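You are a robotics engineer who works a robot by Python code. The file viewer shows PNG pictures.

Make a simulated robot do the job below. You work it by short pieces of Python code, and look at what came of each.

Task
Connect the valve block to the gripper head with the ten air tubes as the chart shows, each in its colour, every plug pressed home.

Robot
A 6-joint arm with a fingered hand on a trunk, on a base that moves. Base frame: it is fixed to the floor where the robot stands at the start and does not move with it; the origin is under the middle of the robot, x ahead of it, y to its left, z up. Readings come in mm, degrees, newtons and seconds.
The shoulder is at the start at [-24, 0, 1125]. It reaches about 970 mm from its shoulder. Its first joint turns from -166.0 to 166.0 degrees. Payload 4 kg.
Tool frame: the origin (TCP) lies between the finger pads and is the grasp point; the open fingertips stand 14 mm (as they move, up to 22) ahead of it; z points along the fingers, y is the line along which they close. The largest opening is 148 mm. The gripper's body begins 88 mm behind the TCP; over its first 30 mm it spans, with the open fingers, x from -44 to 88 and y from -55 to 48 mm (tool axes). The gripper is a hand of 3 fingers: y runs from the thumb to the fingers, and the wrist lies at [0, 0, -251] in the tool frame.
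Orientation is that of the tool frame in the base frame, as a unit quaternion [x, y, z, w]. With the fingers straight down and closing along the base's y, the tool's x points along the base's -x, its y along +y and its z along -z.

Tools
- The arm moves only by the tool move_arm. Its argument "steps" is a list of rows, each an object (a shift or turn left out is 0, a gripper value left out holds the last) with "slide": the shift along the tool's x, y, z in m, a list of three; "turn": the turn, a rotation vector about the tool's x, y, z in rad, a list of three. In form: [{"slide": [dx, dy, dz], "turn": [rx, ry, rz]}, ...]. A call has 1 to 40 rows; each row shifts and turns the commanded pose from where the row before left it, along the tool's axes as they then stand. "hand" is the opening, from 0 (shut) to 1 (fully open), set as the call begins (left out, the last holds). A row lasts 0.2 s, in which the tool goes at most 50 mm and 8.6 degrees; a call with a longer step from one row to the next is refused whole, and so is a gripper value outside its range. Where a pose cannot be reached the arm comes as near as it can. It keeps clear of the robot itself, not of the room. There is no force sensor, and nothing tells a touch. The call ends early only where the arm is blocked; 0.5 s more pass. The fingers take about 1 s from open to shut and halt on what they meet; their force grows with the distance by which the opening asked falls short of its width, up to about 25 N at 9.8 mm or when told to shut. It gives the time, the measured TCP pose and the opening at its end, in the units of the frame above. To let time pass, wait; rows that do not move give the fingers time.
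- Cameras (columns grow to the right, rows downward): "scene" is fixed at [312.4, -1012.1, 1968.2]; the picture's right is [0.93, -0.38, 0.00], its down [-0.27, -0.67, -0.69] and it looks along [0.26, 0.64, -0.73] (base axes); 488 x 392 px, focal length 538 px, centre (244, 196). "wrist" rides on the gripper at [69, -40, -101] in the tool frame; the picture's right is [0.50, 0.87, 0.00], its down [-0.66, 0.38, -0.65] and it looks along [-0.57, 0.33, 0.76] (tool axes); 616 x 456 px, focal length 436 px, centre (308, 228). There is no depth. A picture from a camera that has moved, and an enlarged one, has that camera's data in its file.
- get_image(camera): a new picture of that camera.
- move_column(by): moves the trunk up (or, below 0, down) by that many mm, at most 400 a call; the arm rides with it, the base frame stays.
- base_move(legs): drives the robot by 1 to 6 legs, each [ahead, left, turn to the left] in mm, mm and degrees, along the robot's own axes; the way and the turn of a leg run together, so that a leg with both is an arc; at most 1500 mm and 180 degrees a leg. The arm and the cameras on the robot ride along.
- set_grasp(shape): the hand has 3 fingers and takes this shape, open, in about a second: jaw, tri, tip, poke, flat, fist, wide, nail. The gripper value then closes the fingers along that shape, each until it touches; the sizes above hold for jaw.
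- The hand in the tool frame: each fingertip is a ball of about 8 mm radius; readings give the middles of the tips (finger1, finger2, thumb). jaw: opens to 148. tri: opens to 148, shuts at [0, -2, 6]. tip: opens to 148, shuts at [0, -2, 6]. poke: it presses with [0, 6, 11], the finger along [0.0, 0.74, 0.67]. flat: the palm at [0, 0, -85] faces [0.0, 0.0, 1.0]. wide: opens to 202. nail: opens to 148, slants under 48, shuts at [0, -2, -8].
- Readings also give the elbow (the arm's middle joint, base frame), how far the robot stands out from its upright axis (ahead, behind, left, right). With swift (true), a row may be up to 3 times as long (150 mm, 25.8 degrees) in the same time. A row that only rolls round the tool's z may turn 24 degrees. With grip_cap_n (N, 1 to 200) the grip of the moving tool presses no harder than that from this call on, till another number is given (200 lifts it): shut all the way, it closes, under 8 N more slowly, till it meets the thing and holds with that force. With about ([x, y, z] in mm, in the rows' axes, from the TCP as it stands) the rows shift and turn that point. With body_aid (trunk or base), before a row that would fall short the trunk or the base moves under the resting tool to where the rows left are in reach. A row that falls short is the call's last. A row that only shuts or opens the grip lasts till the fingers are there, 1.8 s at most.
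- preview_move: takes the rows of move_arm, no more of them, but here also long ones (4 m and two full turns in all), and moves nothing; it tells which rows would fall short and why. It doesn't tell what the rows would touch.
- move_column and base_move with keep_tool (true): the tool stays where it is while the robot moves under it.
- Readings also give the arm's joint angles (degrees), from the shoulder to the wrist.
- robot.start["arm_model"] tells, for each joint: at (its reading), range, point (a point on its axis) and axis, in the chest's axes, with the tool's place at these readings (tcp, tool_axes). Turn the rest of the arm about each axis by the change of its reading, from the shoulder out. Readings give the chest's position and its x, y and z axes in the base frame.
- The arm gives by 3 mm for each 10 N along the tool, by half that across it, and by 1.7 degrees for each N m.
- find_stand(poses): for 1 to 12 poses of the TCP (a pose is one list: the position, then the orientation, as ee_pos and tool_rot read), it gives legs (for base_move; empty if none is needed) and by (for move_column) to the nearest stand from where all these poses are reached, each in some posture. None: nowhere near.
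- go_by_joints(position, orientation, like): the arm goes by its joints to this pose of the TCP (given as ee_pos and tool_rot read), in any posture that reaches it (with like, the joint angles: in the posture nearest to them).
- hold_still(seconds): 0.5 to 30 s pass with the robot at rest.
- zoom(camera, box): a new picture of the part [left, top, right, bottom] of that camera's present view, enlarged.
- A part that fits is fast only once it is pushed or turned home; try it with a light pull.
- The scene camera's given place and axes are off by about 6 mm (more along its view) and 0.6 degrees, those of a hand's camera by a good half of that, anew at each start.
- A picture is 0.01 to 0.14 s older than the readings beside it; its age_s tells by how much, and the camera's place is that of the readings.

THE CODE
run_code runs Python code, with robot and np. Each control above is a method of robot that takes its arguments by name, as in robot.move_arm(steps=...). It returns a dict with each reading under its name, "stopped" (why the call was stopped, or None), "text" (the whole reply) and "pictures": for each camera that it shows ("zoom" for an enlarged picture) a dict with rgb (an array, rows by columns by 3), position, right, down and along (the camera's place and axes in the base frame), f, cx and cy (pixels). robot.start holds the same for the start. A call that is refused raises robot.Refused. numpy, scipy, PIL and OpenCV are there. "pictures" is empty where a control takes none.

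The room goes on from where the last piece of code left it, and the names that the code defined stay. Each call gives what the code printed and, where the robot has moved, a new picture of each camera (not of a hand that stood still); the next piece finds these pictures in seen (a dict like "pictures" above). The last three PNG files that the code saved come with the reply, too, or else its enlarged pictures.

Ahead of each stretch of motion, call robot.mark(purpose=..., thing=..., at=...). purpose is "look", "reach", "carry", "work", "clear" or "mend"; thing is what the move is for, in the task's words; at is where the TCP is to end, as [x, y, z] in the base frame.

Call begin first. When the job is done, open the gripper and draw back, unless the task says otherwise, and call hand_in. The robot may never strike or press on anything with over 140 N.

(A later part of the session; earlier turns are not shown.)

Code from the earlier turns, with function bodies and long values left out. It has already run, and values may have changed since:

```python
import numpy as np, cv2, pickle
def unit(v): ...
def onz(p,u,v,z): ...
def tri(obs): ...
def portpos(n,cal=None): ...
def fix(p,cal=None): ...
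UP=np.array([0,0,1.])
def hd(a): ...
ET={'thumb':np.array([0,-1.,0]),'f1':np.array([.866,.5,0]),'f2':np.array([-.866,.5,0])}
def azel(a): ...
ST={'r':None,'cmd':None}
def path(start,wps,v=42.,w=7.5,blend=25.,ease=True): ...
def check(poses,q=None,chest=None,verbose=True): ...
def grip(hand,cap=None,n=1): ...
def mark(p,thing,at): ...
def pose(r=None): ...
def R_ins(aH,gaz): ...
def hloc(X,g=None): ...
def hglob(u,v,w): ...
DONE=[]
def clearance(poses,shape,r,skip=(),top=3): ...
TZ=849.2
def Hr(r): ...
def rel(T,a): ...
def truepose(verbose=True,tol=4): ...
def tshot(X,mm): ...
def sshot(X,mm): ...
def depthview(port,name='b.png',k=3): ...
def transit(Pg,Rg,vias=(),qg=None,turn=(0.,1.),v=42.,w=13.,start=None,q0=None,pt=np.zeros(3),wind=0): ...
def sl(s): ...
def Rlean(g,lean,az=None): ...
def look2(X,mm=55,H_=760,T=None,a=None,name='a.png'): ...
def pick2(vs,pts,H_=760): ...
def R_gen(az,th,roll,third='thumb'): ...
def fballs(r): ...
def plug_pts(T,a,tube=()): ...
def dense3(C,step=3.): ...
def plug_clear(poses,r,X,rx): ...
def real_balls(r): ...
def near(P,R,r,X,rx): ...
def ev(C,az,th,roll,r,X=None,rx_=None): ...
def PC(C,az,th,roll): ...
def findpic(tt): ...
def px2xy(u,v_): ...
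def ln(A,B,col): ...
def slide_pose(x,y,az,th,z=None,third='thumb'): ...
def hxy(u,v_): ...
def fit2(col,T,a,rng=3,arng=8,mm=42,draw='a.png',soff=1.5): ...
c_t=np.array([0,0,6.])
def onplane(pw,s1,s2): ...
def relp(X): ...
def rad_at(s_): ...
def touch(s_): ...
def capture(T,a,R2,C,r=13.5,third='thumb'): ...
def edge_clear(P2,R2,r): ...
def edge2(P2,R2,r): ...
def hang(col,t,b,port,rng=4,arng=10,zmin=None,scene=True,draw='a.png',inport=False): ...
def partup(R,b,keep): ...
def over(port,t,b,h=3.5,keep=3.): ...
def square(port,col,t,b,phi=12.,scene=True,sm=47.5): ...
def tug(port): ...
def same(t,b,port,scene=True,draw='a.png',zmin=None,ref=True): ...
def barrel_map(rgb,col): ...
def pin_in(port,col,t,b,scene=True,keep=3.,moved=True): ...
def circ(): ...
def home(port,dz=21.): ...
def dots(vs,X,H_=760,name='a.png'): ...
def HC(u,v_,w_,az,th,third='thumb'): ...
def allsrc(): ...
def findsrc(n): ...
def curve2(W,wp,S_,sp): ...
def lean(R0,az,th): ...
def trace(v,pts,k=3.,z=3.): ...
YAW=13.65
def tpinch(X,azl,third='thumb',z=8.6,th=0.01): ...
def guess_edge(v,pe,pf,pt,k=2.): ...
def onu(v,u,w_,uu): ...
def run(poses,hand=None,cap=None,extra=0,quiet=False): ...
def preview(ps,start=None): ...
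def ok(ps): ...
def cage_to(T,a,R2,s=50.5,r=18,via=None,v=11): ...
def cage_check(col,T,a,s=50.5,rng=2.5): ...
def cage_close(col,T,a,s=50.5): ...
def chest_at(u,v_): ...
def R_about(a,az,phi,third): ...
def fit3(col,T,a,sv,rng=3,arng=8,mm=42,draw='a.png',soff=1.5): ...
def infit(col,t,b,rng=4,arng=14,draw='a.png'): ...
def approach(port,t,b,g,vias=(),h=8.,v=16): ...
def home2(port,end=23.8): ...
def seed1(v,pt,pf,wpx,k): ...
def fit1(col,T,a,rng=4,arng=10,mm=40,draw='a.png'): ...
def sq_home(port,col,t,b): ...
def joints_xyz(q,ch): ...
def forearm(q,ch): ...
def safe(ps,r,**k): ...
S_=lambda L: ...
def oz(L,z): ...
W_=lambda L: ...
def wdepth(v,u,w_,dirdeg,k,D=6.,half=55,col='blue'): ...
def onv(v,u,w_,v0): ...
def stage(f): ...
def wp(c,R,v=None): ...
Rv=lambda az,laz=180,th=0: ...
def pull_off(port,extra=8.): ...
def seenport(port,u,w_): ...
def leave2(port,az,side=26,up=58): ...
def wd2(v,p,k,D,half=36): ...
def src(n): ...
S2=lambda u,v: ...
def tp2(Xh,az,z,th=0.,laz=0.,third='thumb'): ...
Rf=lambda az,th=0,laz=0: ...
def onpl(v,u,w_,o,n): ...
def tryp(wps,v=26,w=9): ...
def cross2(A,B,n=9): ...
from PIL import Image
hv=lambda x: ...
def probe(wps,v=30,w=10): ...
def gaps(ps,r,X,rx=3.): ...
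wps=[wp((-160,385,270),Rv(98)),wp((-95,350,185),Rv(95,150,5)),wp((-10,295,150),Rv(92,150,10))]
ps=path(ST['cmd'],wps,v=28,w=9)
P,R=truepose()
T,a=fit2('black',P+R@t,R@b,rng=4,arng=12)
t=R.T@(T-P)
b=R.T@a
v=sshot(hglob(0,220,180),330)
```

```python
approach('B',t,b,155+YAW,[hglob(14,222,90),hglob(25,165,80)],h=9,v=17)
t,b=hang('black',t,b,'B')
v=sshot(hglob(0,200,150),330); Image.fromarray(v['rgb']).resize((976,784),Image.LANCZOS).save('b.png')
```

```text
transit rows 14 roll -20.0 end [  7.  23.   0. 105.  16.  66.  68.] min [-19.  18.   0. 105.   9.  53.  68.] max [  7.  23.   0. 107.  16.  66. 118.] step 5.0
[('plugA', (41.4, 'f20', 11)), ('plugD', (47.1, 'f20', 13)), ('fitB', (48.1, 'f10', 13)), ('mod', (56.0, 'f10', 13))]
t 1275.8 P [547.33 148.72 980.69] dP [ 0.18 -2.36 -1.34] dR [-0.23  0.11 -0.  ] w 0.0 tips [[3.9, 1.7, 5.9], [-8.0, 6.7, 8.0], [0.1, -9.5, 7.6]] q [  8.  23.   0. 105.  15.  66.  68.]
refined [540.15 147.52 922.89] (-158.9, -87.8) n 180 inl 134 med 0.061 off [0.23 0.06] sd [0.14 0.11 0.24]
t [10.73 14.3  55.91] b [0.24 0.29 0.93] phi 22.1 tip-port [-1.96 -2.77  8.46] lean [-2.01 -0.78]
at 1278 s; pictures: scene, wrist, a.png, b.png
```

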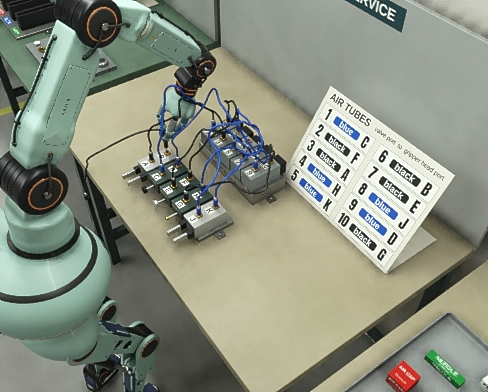

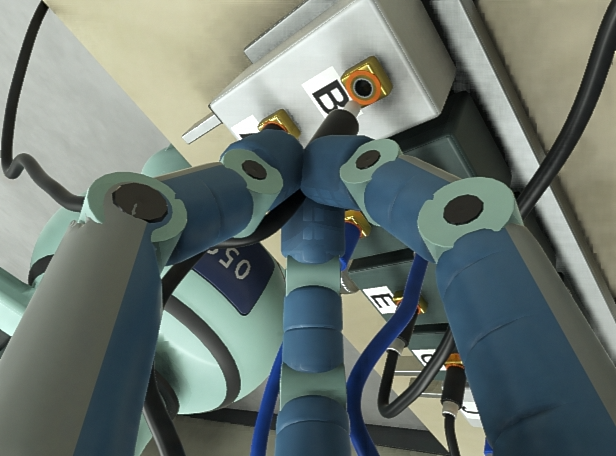

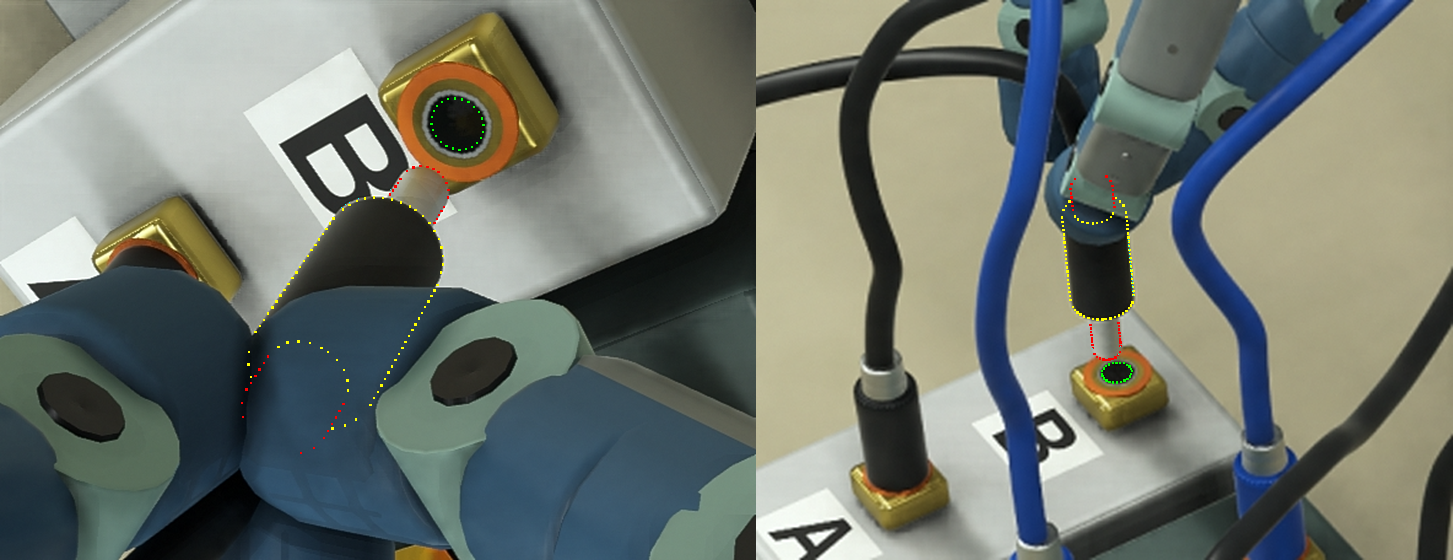

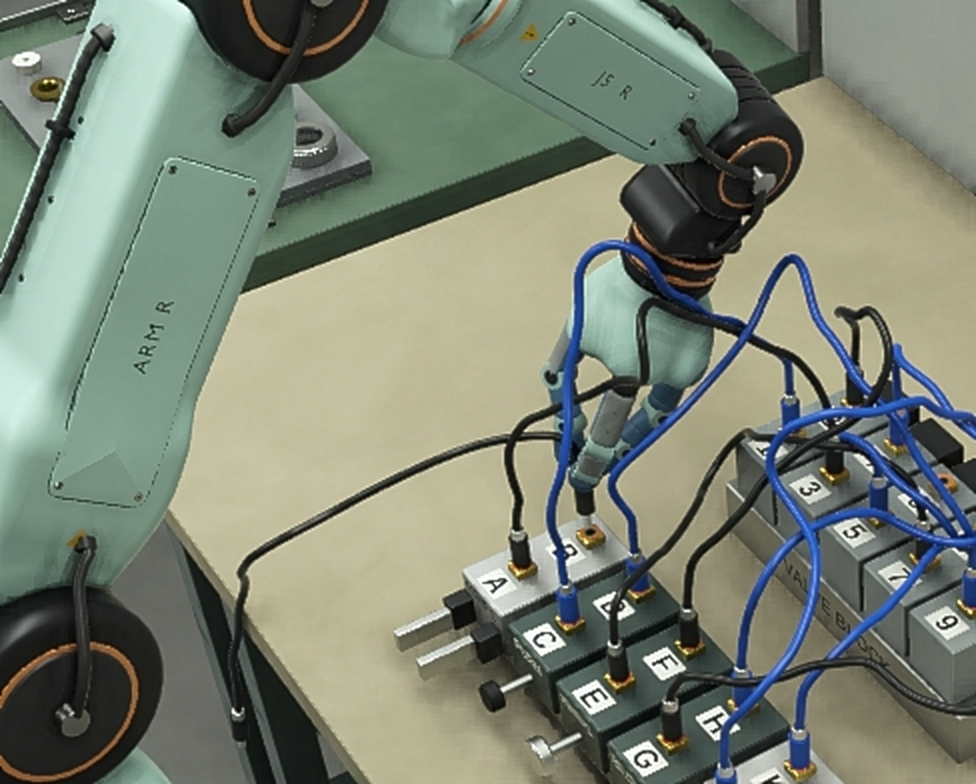

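```python
t,b=pin_in('B','black',t,b,moved=False)
```

```text
moved [-0.22  0.11  0.72] phi 22.0 tip-port [ 1.13 -0.22  1.99] lean [-2.07 -0.44]
refined [542.54 149.61 910.15] (-150.4, -88.9) n 141 inl 100 med 0.079 off [-0.67 -0.22] sd [0.14 0.12 0.25]
t [11.94 14.12 53.64] b [0.26 0.29 0.92] phi 23.2 tip-port [ 0.44 -0.68 -4.27] lean [-0.95 -0.54]
at 1280 s; pictures: scene, wrist, a.png
```

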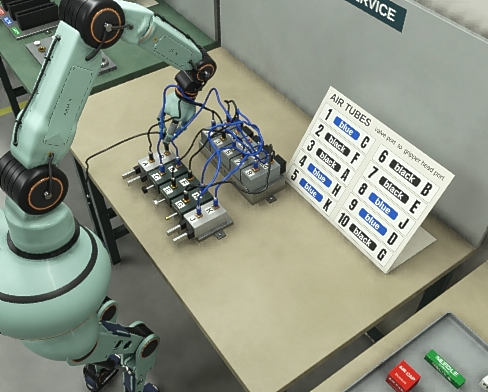

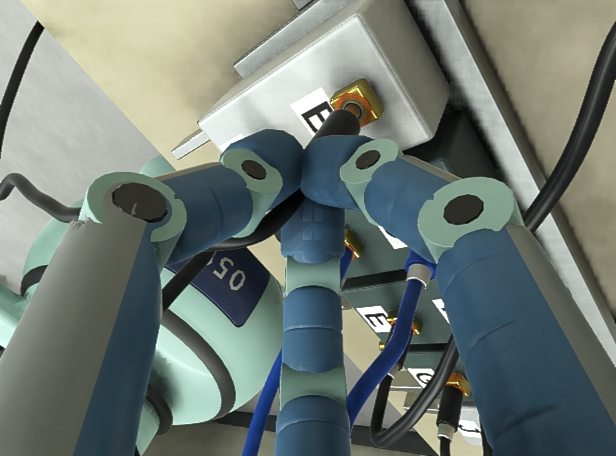

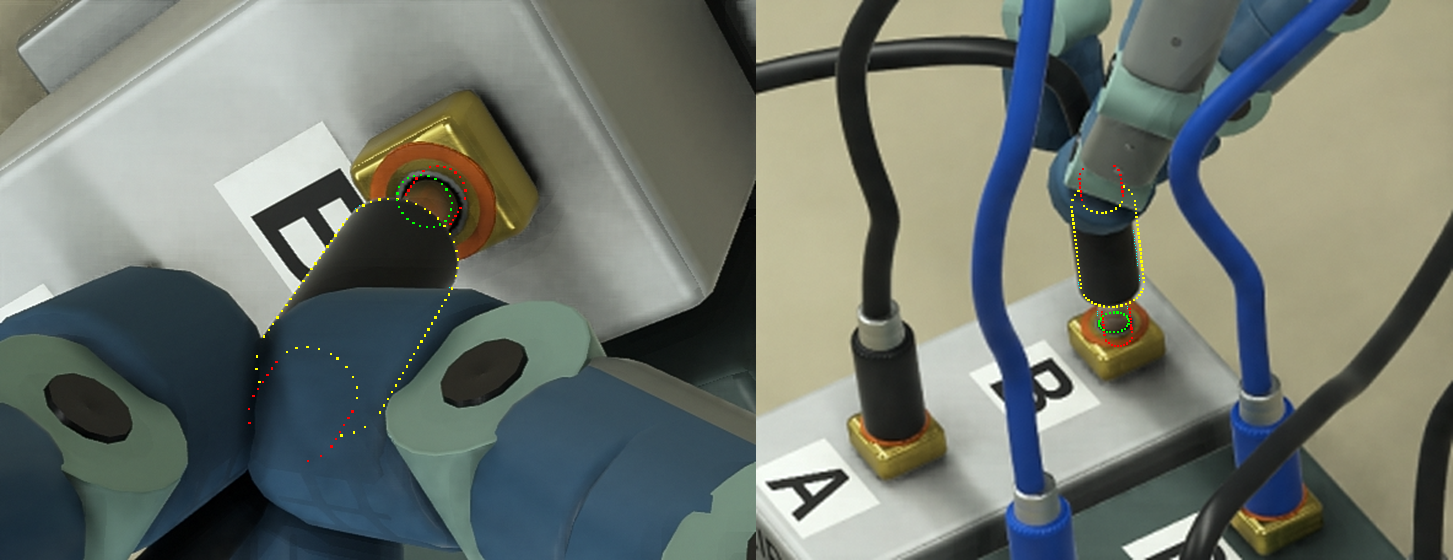

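```python
t,b=square('B','black',t,b,phi=12); print(circ()-portpos('B'),ST['r']['fingertips']); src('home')
```

```text
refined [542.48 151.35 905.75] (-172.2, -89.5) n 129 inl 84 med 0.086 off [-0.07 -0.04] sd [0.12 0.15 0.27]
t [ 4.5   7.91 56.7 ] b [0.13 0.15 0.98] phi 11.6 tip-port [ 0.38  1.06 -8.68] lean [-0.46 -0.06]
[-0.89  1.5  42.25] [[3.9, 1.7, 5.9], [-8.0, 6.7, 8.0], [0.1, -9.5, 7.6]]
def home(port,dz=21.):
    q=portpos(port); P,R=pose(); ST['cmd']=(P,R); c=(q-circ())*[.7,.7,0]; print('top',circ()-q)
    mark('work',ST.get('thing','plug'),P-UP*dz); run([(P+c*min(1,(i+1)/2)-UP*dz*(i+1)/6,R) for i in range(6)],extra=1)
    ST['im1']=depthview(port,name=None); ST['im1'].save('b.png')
at 1283 s; pictures: scene, wrist, a.png
```

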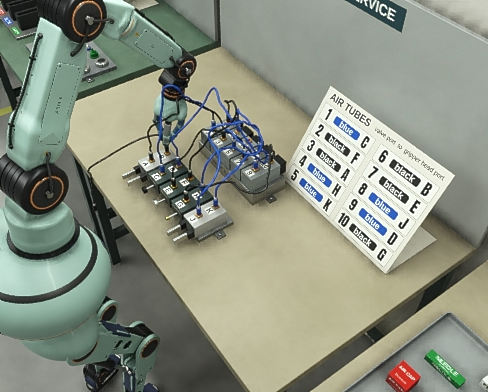

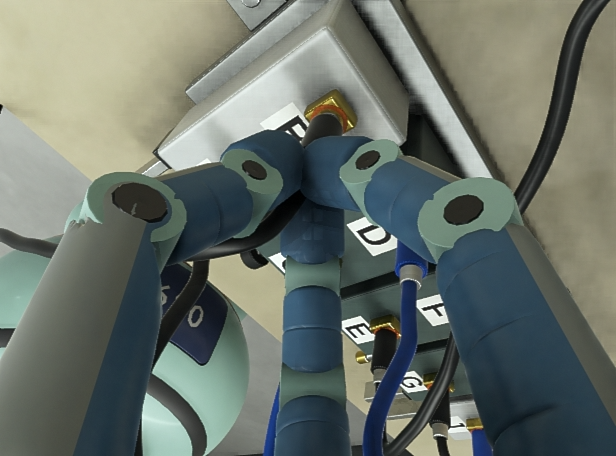

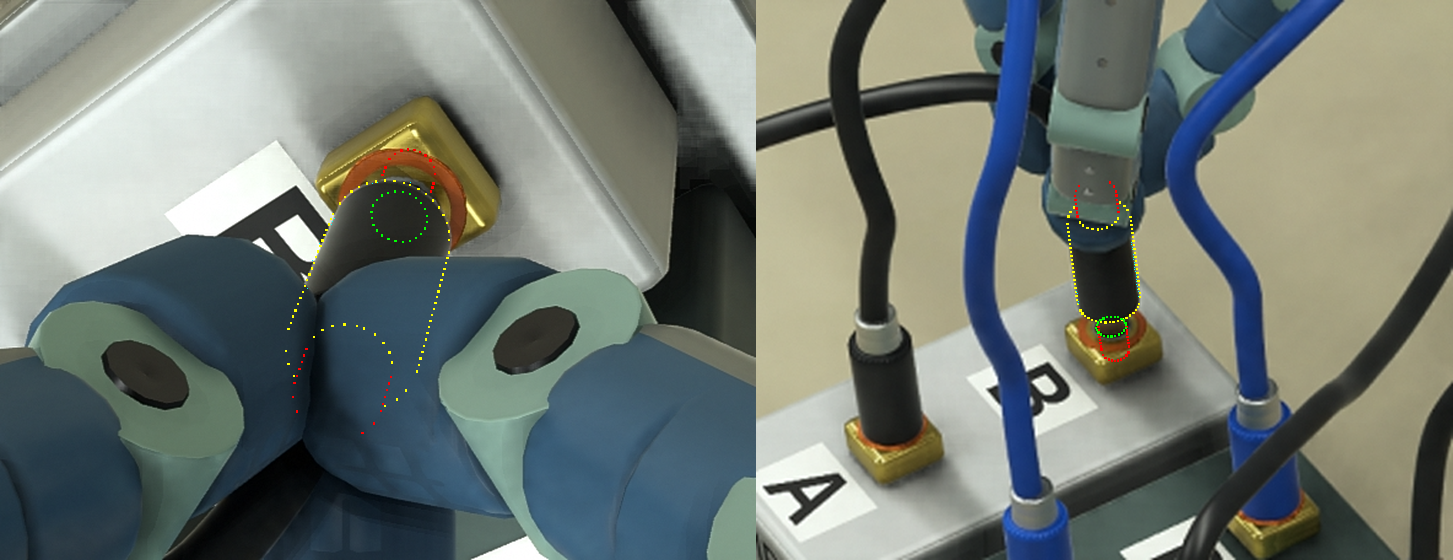

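```python
home2('B',end=24.0)
```

```text
top [-0.89  1.5  42.25]
t 1284.6 P [548.14 151.7  954.69] dP [1.6  0.32 9.88] dR [ 0.17 -0.08 -0.1 ] w 0.0 tips [[4.3, 1.6, 4.5], [-9.1, 5.3, 7.3], [-0.6, -9.8, 6.3]] q [  4.  20.   0. 113.  11.  49.  73.]
[ 1.63  1.06 34.98]
at 1285 s; pictures: scene, wrist, b.png
```

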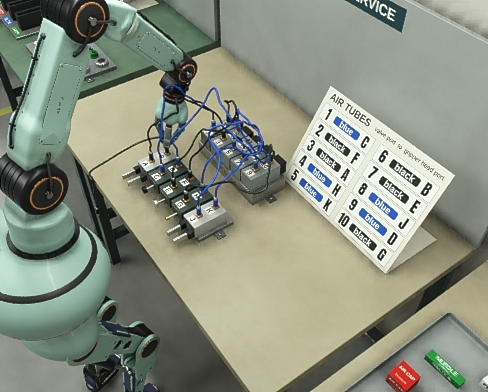

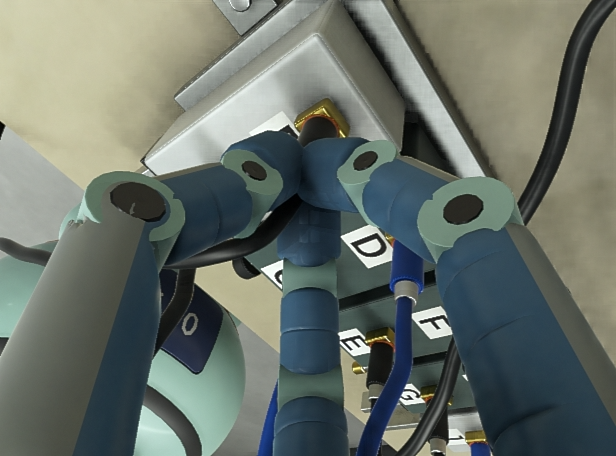

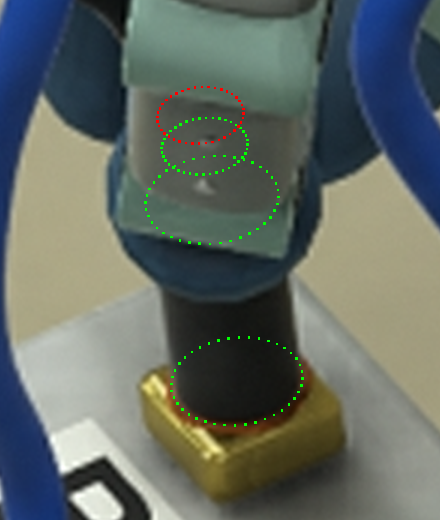

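```python
pull_off('B',extra=9)
```

```text
t 1286.3 P [547.19 151.04 962.26] dP [ 0.66 -0.35 -1.43] dR [ 0.1  -0.08 -0.13] w 0.0 tips [[3.5, 1.8, 5.9], [-9.3, 5.6, 8.2], [0.3, -7.2, 6.1]] q [  4.  19.   0. 113.  11.  50.  73.]
at 1286 s; pictures: scene, wrist, b.png
```

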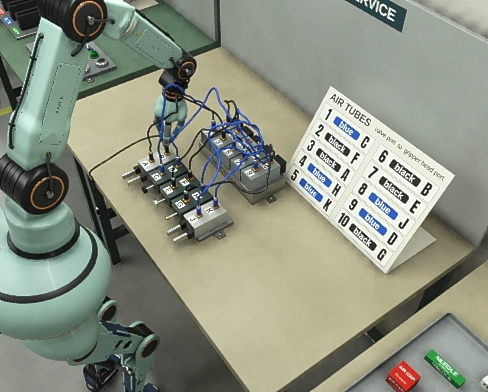

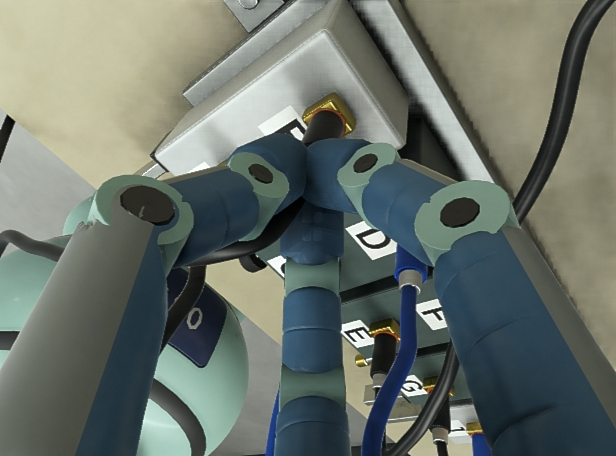

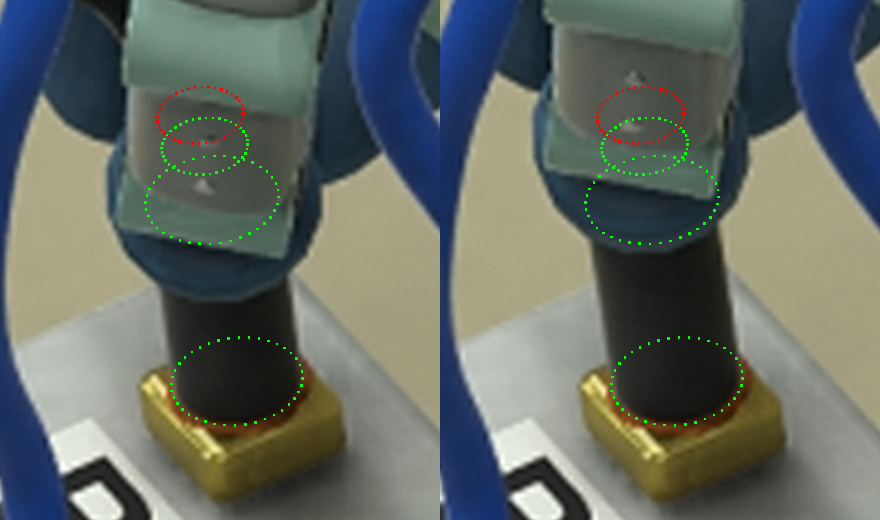

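```python
DONE.append('B'); leave2('B',15,side=30,up=62)
v=sshot(hglob(-40,200,80),330); Image.fromarray(v['rgb']).resize((976,784),Image.LANCZOS).save('a.png'); depthview('B');
```

```text
[('plugD', (35.5, 'f20', 0)), ('plugA', (36.2, 'f20', 0)), ('fitB', (42.1, 'f10', 0)), ('mod', (45.5, 'f10', 0))]
t 1287.8 P [ 571.66  167.27 1028.17] dP [-1.21  1.5   2.48] dR [ 0.01  0.02 -0.02] w 26.7 tips [[19.3, 10.6, 6.4], [-18.2, 10.0, 6.2], [0.5, -21.2, 6.2]] q [  3.  16.   0. 104.   9.  62.  76.]
at 1288 s; pictures: scene, wrist, a.png, b.png
```

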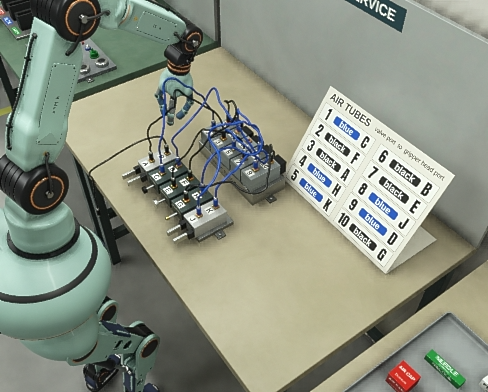

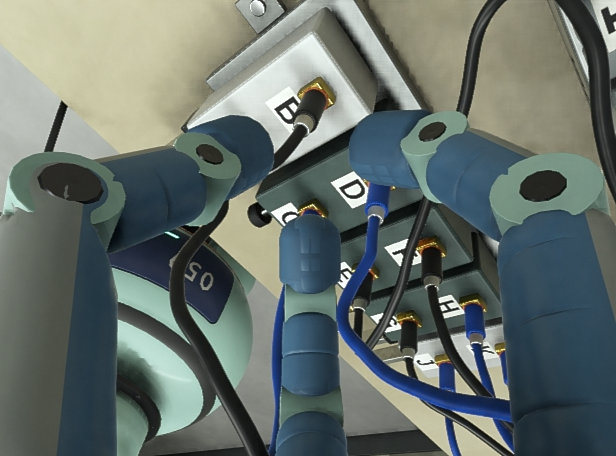

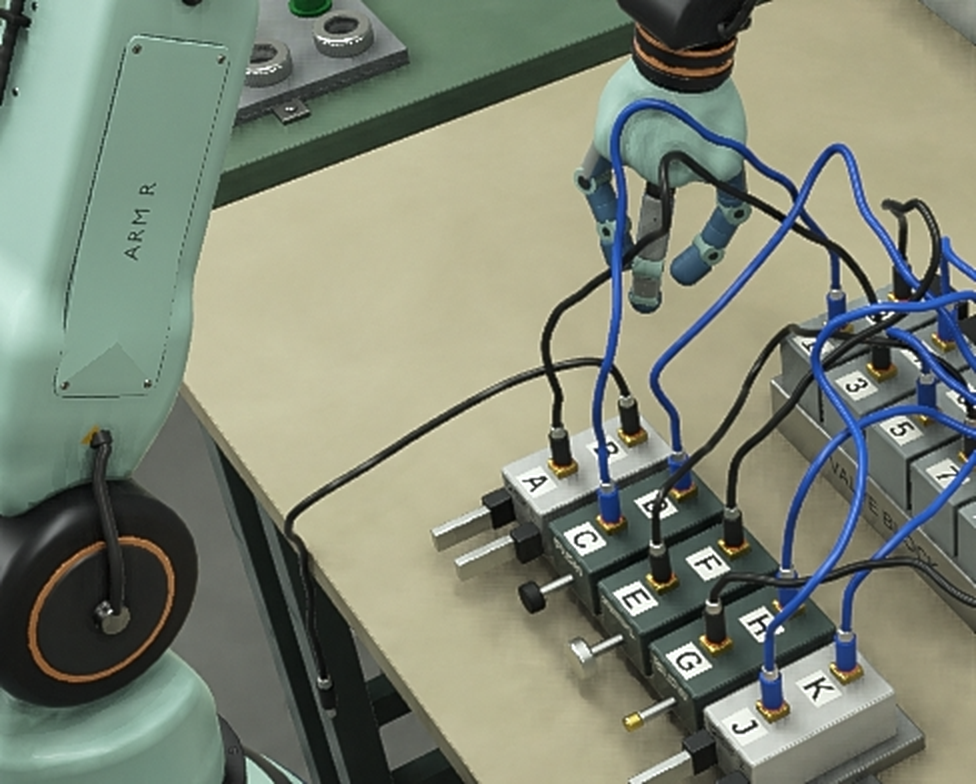

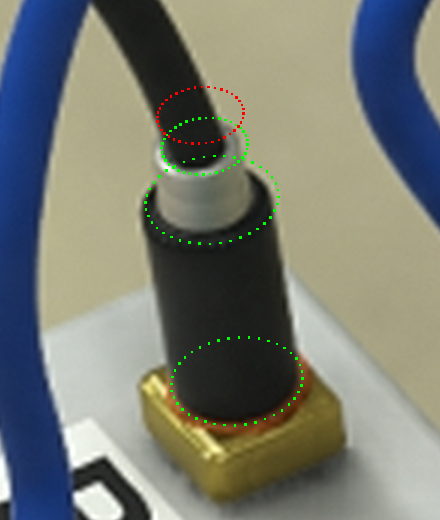

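```python
zB=fix(robot.zoom(camera='scene',box=[60,150,160,230])['pictures']['zoom'])
Image.fromarray((np.clip((zB['rgb']/255.)**.7,0,1)*255).astype(np.uint8)).resize((488*3,392*3),Image.LANCZOS).save('a.png')
for v0 in (220,250,280,310,340): print(onv(v,323/2,684/2,v0).round(),onv(v,303/2,560/2,v0).round(),onv(v,288/2,525/2,v0).round())
```

```text
[-193.  220. -129.] [-182.  220.  -11.] [-185.  220.   24.]
[-186.  250. -161.] [-175.  250.  -40.] [-178.  250.   -4.]
[-179.  280. -193.] [-168.  280.  -69.] [-171.  280.  -33.]
[-172.  310. -225.] [-160.  310.  -98.] [-164.  310.  -61.]
[-165.  340. -257.] [-153.  340. -127.] [-156.  340.  -89.]
at 1288 s; pictures: a.png
```

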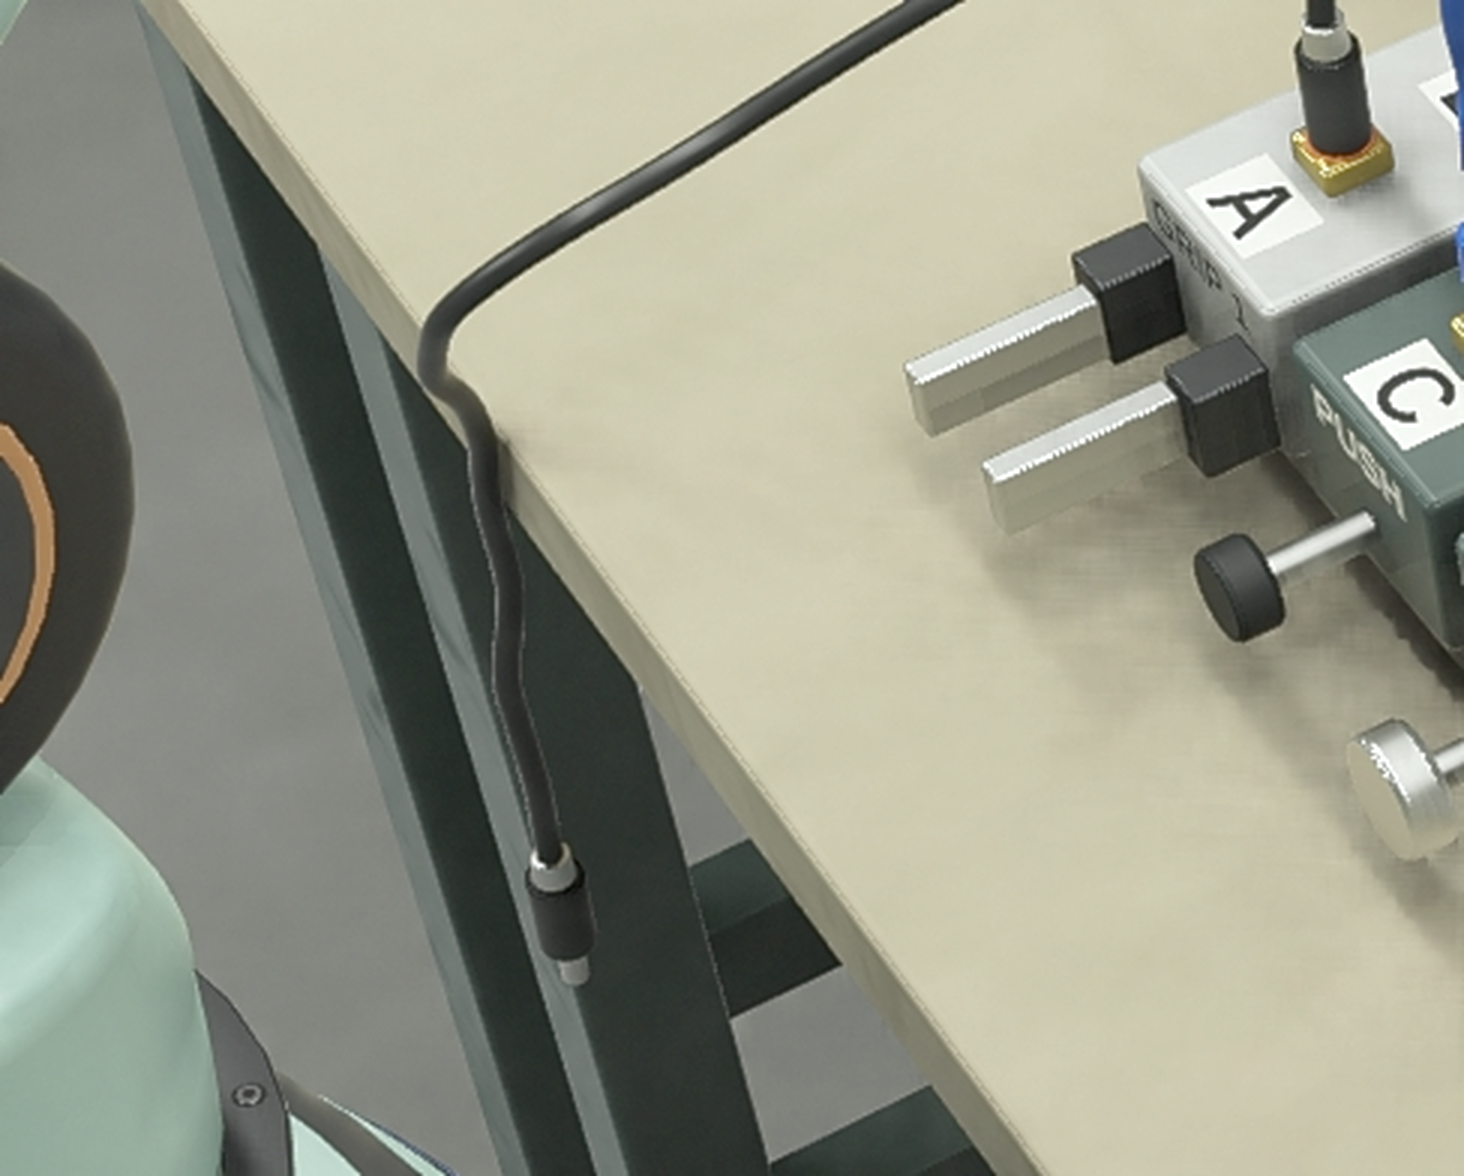

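```python
print(hloc(onz(zB,487/3,450/3,TZ+0)).round())
cand=[onv(zB,551/3,853/3,v0) for v0 in (195,225,255)]; print(np.round(cand))
sv=sshot(hglob(*onv(zB,561/3,915/3,225)),45)
def campx(P,R,X):
    c=P+R@np.array([69,-40,-101.]); M=R@np.array([[.5,.87,0],[-.66,.38,-.65],[-.57,.33,.76]]).T; d=(np.atleast_2d(X)-c)@M; return (436*d[:,:2]/d[:,2:]+[308,228]).round()
a0=-UP; C0=hglob(*cand[1])+UP*5
TBx=dense3(np.array([hglob(*p) for p in [(26,128,100),(0,140,150),(-60,165,140),(-130,200,90),(-180,215,45),(-181,213,0),(-192,220,-70),tuple(cand[1]),tuple(cand[1]-[0,0,45])]]))
P,R=pose(); ST['cmd']=(P,R)
for az in (140,150,160):
    R2=R_about(a0,az+YAW,36,'f1'); e=hd(az+YAW); Cs=C0+e*72+UP*22
    try:
        ps=transit(Cs-R2@c_t,R2,vias=[hglob(45,250,185),hglob(-90,350,160),hglob(-245,345,60),hglob(-268,300,-50)],pt=c_t,v=38,w=11,turn=(.15,.9))
        print(az,gaps(ps[::2]+[ps[-1],(C0-R2@c_t,R2)],18,TBx)); print(campx(*ps[-1],np.array([hglob(*c) for c in cand])-UP*20).tolist())
        safe(ps+[(C0-R2@c_t,R2)],18,skip=('B',)); ok(ps+[(C0+e*36-R2@c_t,R2),(C0-R2@c_t,R2)])
    except Exception as ex: print(ex)
```

```text
[-182.  212.    0.]
[[-197.  195.  -96.]
 [-190.  225. -128.]
 [-183.  255. -160.]]
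transit rows 25 roll -147.0 end [-70.  54.   0. 124. -60.  41.  68.] min [-73.  14.   0. 101. -60.  41.  63.] max [  3.  54.   0. 124.   9.  62.  85.] step 6.0
140 [(40, 'f20'), (38, 'f20'), (62, 'f20'), (92, 'f21'), (110, 'f21'), (125, 'f20'), (124, 'f20'), (118, 'f20'), (112, 'f20'), (108, 'th0'), (82, 'th0'), (60, 'th0'), (53, 'th0'), (53, 'th0'), (4, 'f10')]
[[153.0, 123.0], [252.0, 123.0], [334.0, 123.0]]
[('table', (11.5, 'f22', 25)), ('plug1', (83.4, 'f11', 0)), ('plugD', (84.6, 'f20', 0)), ('plugA', (89.3, 'f20', 0))]
transit rows 26 roll -157.0 end [-73.  54.   0. 130. -71.  40.  74.] min [-75.  13.   0. 101. -71.  40.  65.] max [  3.  54.   0. 130.   9.  62.  84.] step 6.0
150 [(40, 'f20'), (38, 'f20'), (59, 'f20'), (89, 'f21'), (107, 'f21'), (122, 'f21'), (124, 'f20'), (121, 'f20'), (114, 'f20'), (112, 'th0'), (88, 'th0'), (65, 'th0'), (54, 'th0'), (53, 'th0'), (4, 'f10')]
[[155.0, 118.0], [252.0, 123.0], [329.0, 127.0]]
[('table', (16.5, 'f22', 26)), ('plug1', (83.3, 'f11', 0)), ('plugD', (84.5, 'f20', 0)), ('plugA', (89.3, 'f20', 0))]
transit rows 28 roll -168.0 end [-76.  55.   0. 135. -84.  40.  82.] min [-77.  11.   0. 101. -84.  39.  70.] max [  3.  55.   0. 135.   9.  62.  84.] step 6.0
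160 [(41, 'f20'), (38, 'f20'), (53, 'f20'), (83, 'f21'), (101, 'f21'), (115, 'f22'), (126, 'f20'), (125, 'f20'), (115, 'th0'), (112, 'th0'), (103, 'th0'), (78, 'th0'), (59, 'th0'), (53, 'th0'), (52, 'th0'), (4, 'f10')]
[[159.0, 115.0], [252.0, 123.0], [323.0, 129.0]]
[('table', (21.6, 'f22', 28)), ('plug1', (83.1, 'f11', 0)), ('plugD', (84.3, 'f20', 0)), ('plugA', (89.3, 'f20', 0))]
at 1288 s; pictures: scene, wrist, 3237_zoom.png
```

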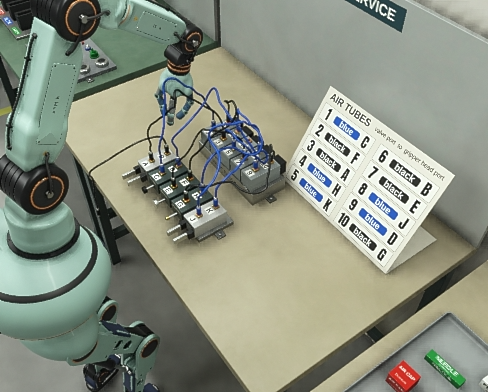

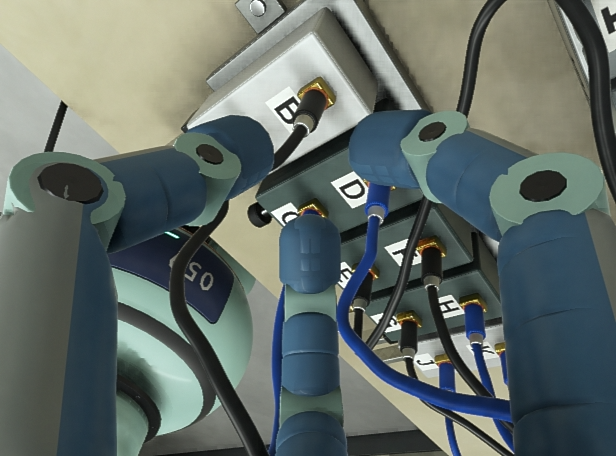

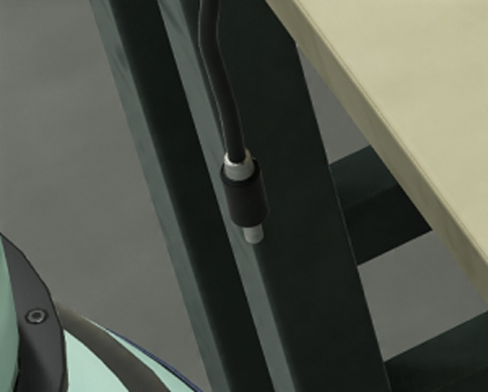

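```python
az=152; P,R=pose(); ST['cmd']=(P,R); R2=R_about(a0,az+YAW,36,'f1'); e=hd(az+YAW); Cs=C0+e*66+UP*40
ps=transit(Cs-R2@c_t,R2,vias=[hglob(45,250,185),hglob(-90,345,160),hglob(-235,335,70),hglob(-262,292,-30)],pt=c_t,v=36,w=11,turn=(.15,.9))
print(gaps(ps[::2]+[ps[-1]],18,TBx)); print(campx(*ps[-1],np.array([hglob(*c) for c in cand])-UP*20).tolist()); safe(ps,18,skip=('B',)); ok(ps)
mark('reach',ST['thing'],C0-R2@c_t); run(ps,hand=Hr(18),cap=200,extra=1)
truepose(verbose=False); zW=tshot(C0-UP*10,75); Image.fromarray(zW['rgb']).resize((1232,912),Image.LANCZOS).save('a.png')
```

```text
transit rows 27 roll -160.0 end [-73.  51.   0. 133. -73.  40.  74.] min [-75.  12.   0. 101. -73.  40.  65.] max [  3.  51.   0. 133.   9.  62.  84.] step 5.0
[(41, 'f20'), (38, 'f20'), (54, 'f20'), (83, 'f21'), (101, 'f21'), (115, 'f21'), (122, 'f20'), (119, 'f20'), (107, 'th0'), (101, 'th0'), (90, 'th0'), (67, 'th0'), (50, 'th0'), (47, 'th0'), (47, 'th0')]
[[190.0, 88.0], [281.0, 97.0], [353.0, 104.0]]
[('table', (45.8, 'f22', 26)), ('plug1', (83.1, 'f11', 0)), ('plugD', (84.3, 'f20', 0)), ('plugA', (89.3, 'f20', 0))]
t 1293.5 P [245.15 209.87 767.6 ] dP [ 2.87 -0.98 -3.12] dR [ 0.18 -0.25 -0.21] w 20.3 tips [[14.3, 9.6, 5.3], [-14.2, 9.0, 6.0], [-0.2, -17.4, 6.2]] q [-73.  52.   0. 132. -73.  40.  74.]
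at 1294 s; pictures: scene, wrist, a.png
```

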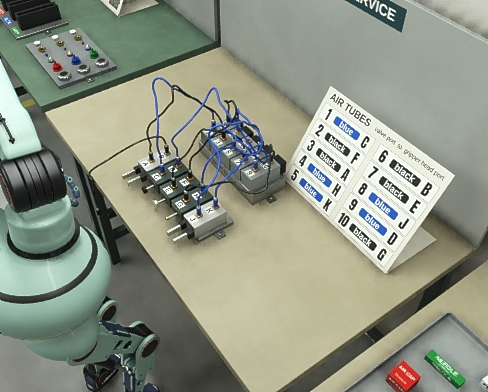

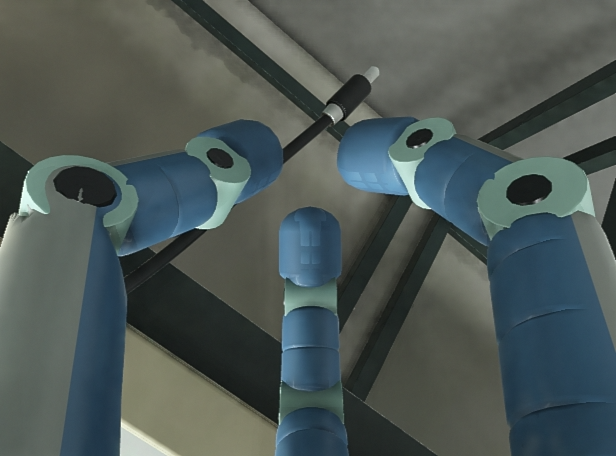

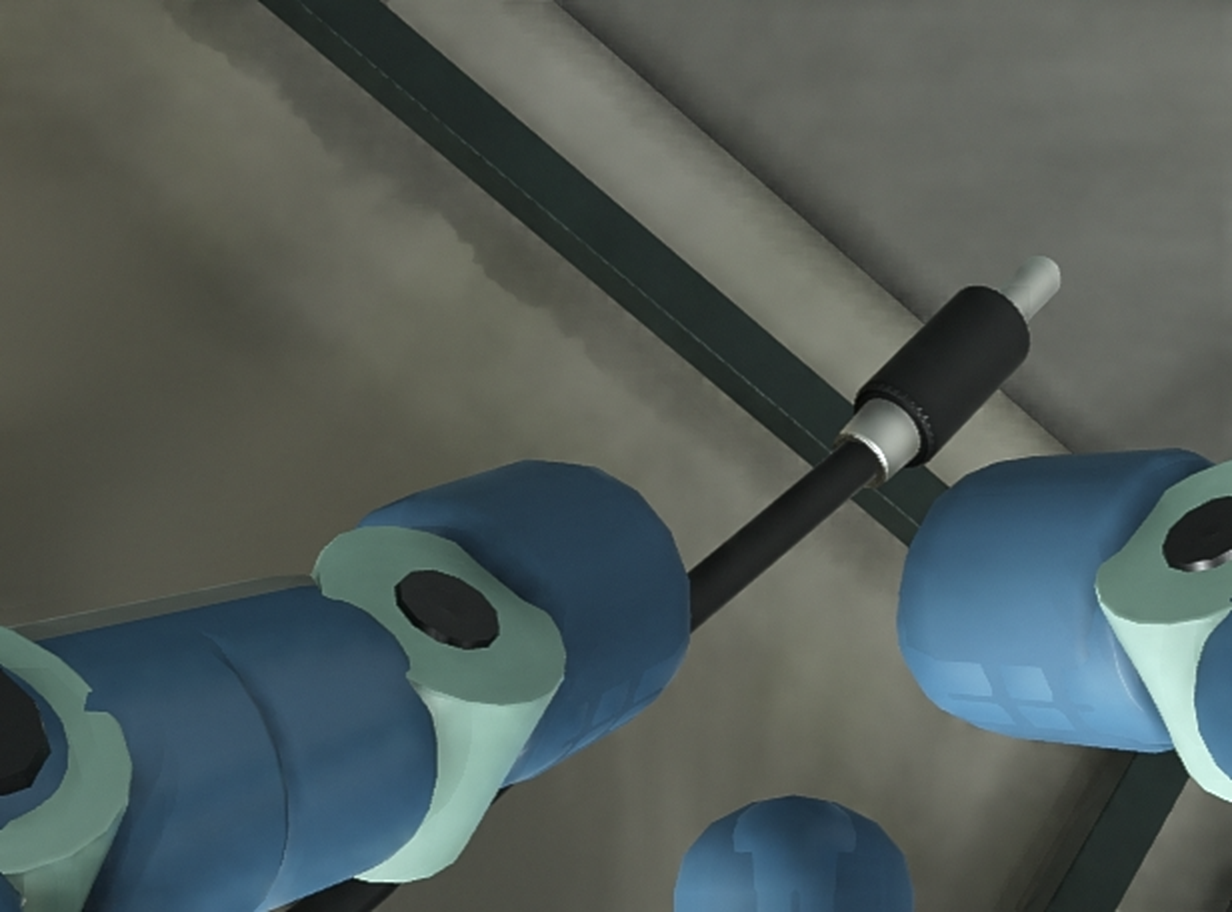

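```python
F,e1=tri([(zW,864/2,458/2),(zB,551/3,853/3)]); Tp,e2=tri([(zW,1045/2,270/2),(zB,576/3,978/3)]); print(hloc(F),hloc(Tp),e1,e2,np.linalg.norm(F-Tp))
a=unit(Tp-F); T=F+a*45
T,a=fit3('black',T,a,sv,rng=4,arng=10,mm=45)
C=T-a*50
for az in (152,165):
    R2=R_about(a,az+YAW,36,'f1'); print(az,clearance([(C-R2@c_t,R2)],'jaw',18),np.degrees(np.arccos(-R2[2,2])).round()); check([(C-R2@c_t,R2)])
```

```text
[-183.61  251.17 -156.91] [-184.96  255.43 -200.85] [np.float64(0.5532646978687671), np.float64(0.5532646978685642)] [np.float64(0.14043443011775314), np.float64(0.14043443011789514)] 44.15898742707487
refined [308.78 225.06 646.23] (111.7, -83.6) n 317 inl 215 med 0.06 off [-1.64 -0.69] sd [0.28 0.09 0.28]
tip H [-183.1  255.7 -203. ] (111.7, -83.6) s50 [-182.3  250.2 -153.3]
152 [('table', (22.4, 'palm', 0)), ('bar', (145.3, 'palm', 0)), ('plate', (169.0, 'palm', 0))] 33.0
rows 1 ik err 0.0 end [ -59.   61.    0.  131. -104.   40.   95.] min [ -73.   52.    0.  131. -104.   40.   74.] max [-59.  61.   0. 132. -73.  40.  95.] step 31.0
165 [('table', (28.9, 'palm', 0)), ('bar', (140.3, 'palm', 0)), ('plate', (165.8, 'th2', 0))] 34.0
rows 1 ik err 0.0 end [ -60.   63.    0.  136. -119.   47.  100.] min [ -73.   52.    0.  132. -119.   40.   74.] max [-60.  63.   0. 136. -73.  47. 100.] step 45.0
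at 1294 s; pictures: a.png
```

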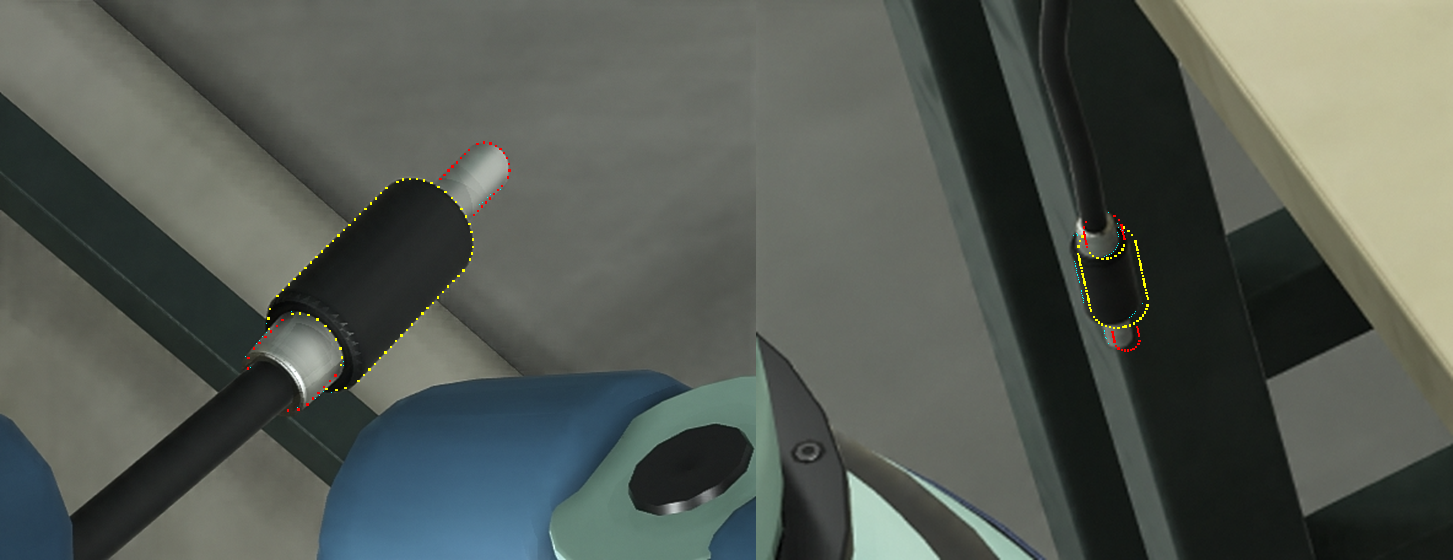

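```python
az=152; R2=R_about(a,az+YAW,36,'f1'); e=unit(hd(az+YAW)-a*(hd(az+YAW)@a)); C=T-a*50.3
cage_to(T,a,R2,s=50.3,r=18,via=[C+e*42-a*20,C+e*17-a*5],v=14)
truepose(verbose=False); T0=T.copy(); T,a=fit3('black',T,a,sv,rng=2.5,arng=6); print(T-T0); rel(T,a)
P,R=pose(); d=circ()-(T-a*50); print('centre off: along',(d@a).round(1),'tool xy',(R.T@(d-a*(d@a))).round(1))
```

```text
transit rows 10 roll 3.0 end [ -59.   61.    0.  131. -104.   40.   95.] min [ -73.   52.    0.  130. -104.   39.   74.] max [-59.  61.   0. 133. -73.  40.  95.] step 5.0
[(77.6, 'f20'), (69.3, 'f20'), (58.6, 'f20'), (48.3, 'f20'), (37.9, 'f20'), (27.4, 'f20'), (17.0, 'f20'), (9.3, 'f20'), (3.2, 'f10'), (0.2, 'f10')]
[('table', (22.3, 'palm', 9)), ('bar', (145.2, 'palm', 9)), ('plate', (169.0, 'palm', 9)), ('carrier', (169.2, 'palm', 9))]
t 1296.0 P [308.1  219.72 700.09] dP [ 0.46 -0.48 -1.18] dR [-0.39  0.05 -0.05] w 20.3 tips [[14.3, 9.6, 5.3], [-14.2, 9.0, 6.0], [-0.2, -17.4, 6.2]] q [ -59.   61.    0.  131. -103.   40.   94.]
refined [307.59 223.58 646.27] (99.9, -83.3) n 191 inl 118 med 0.097 off [-0.71 -0.76] sd [0.26 0.12 0.25]
tip H [-184.6  254.6 -202.9] (99.9, -83.3) s50 [-185.   248.8 -153.3]
[-1.19 -1.48  0.04]
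f1: s 39.7 lat 9.9 up 7.7 z -162.6 | f2: s 53.1 lat -14.9 up 11.9 z -148.8 | th: s 54.3 lat -3.6 up -15.7 z -150.9 r [17.2 16.8 17.4] tz [5.3 6.  6.2]
centre off: along 0.9 tool xy [-2.5  0.8  1.2]
at 1296 s; pictures: scene, wrist, a.png
```

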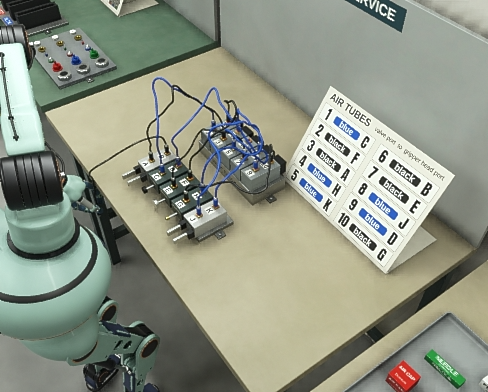

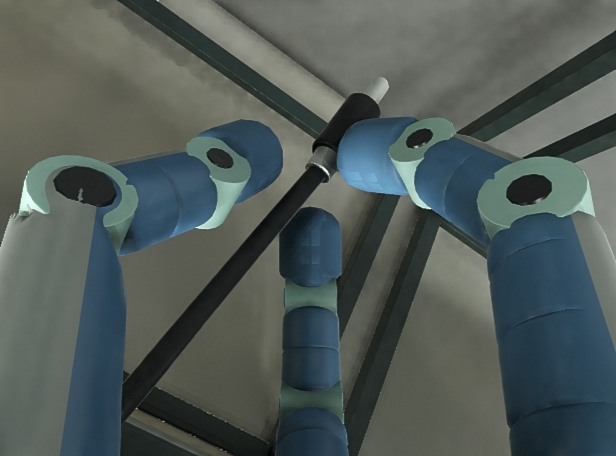

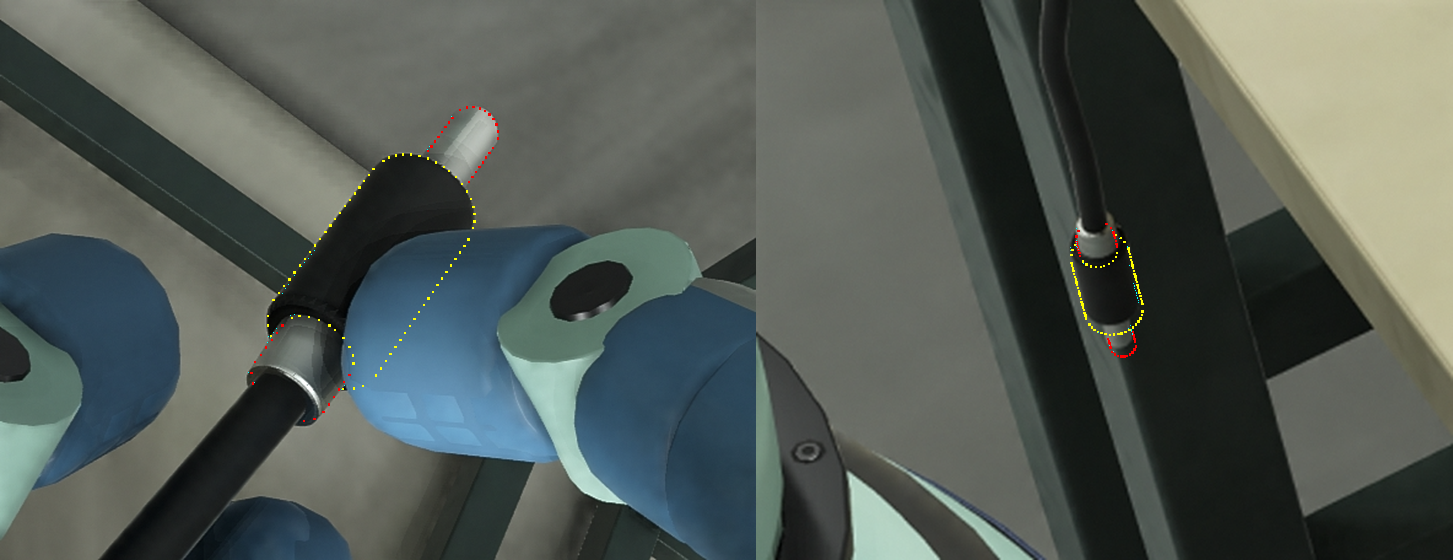

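```python
grip(0,14)
b=unit(np.array([0,0,1])+unit(ET['f1'])*np.tan(np.radians(24))); t=c_t+b*53; t,b=infit('black',t,b)
v=sshot(hglob(130,40,180),260); Image.fromarray(v['rgb']).resize((1464,1176),Image.LANCZOS).save('b.png')
```

```text
t 1297.3 P [307.97 219.89 700.18] dP [ 0.33 -0.31 -1.09] dR [-0.37  0.06 -0.03] w 0.2 tips [[7.4, 4.3, 6.1], [-9.1, 7.3, 7.8], [-0.6, -8.3, 8.3]] q [ -59.   61.    0.  131. -103.   40.   94.]
t [18.42  9.31 56.12] b [0.38 0.14 0.91] phi 24.0 s 53.2
at 1298 s; pictures: scene, wrist, a.png, b.png
```

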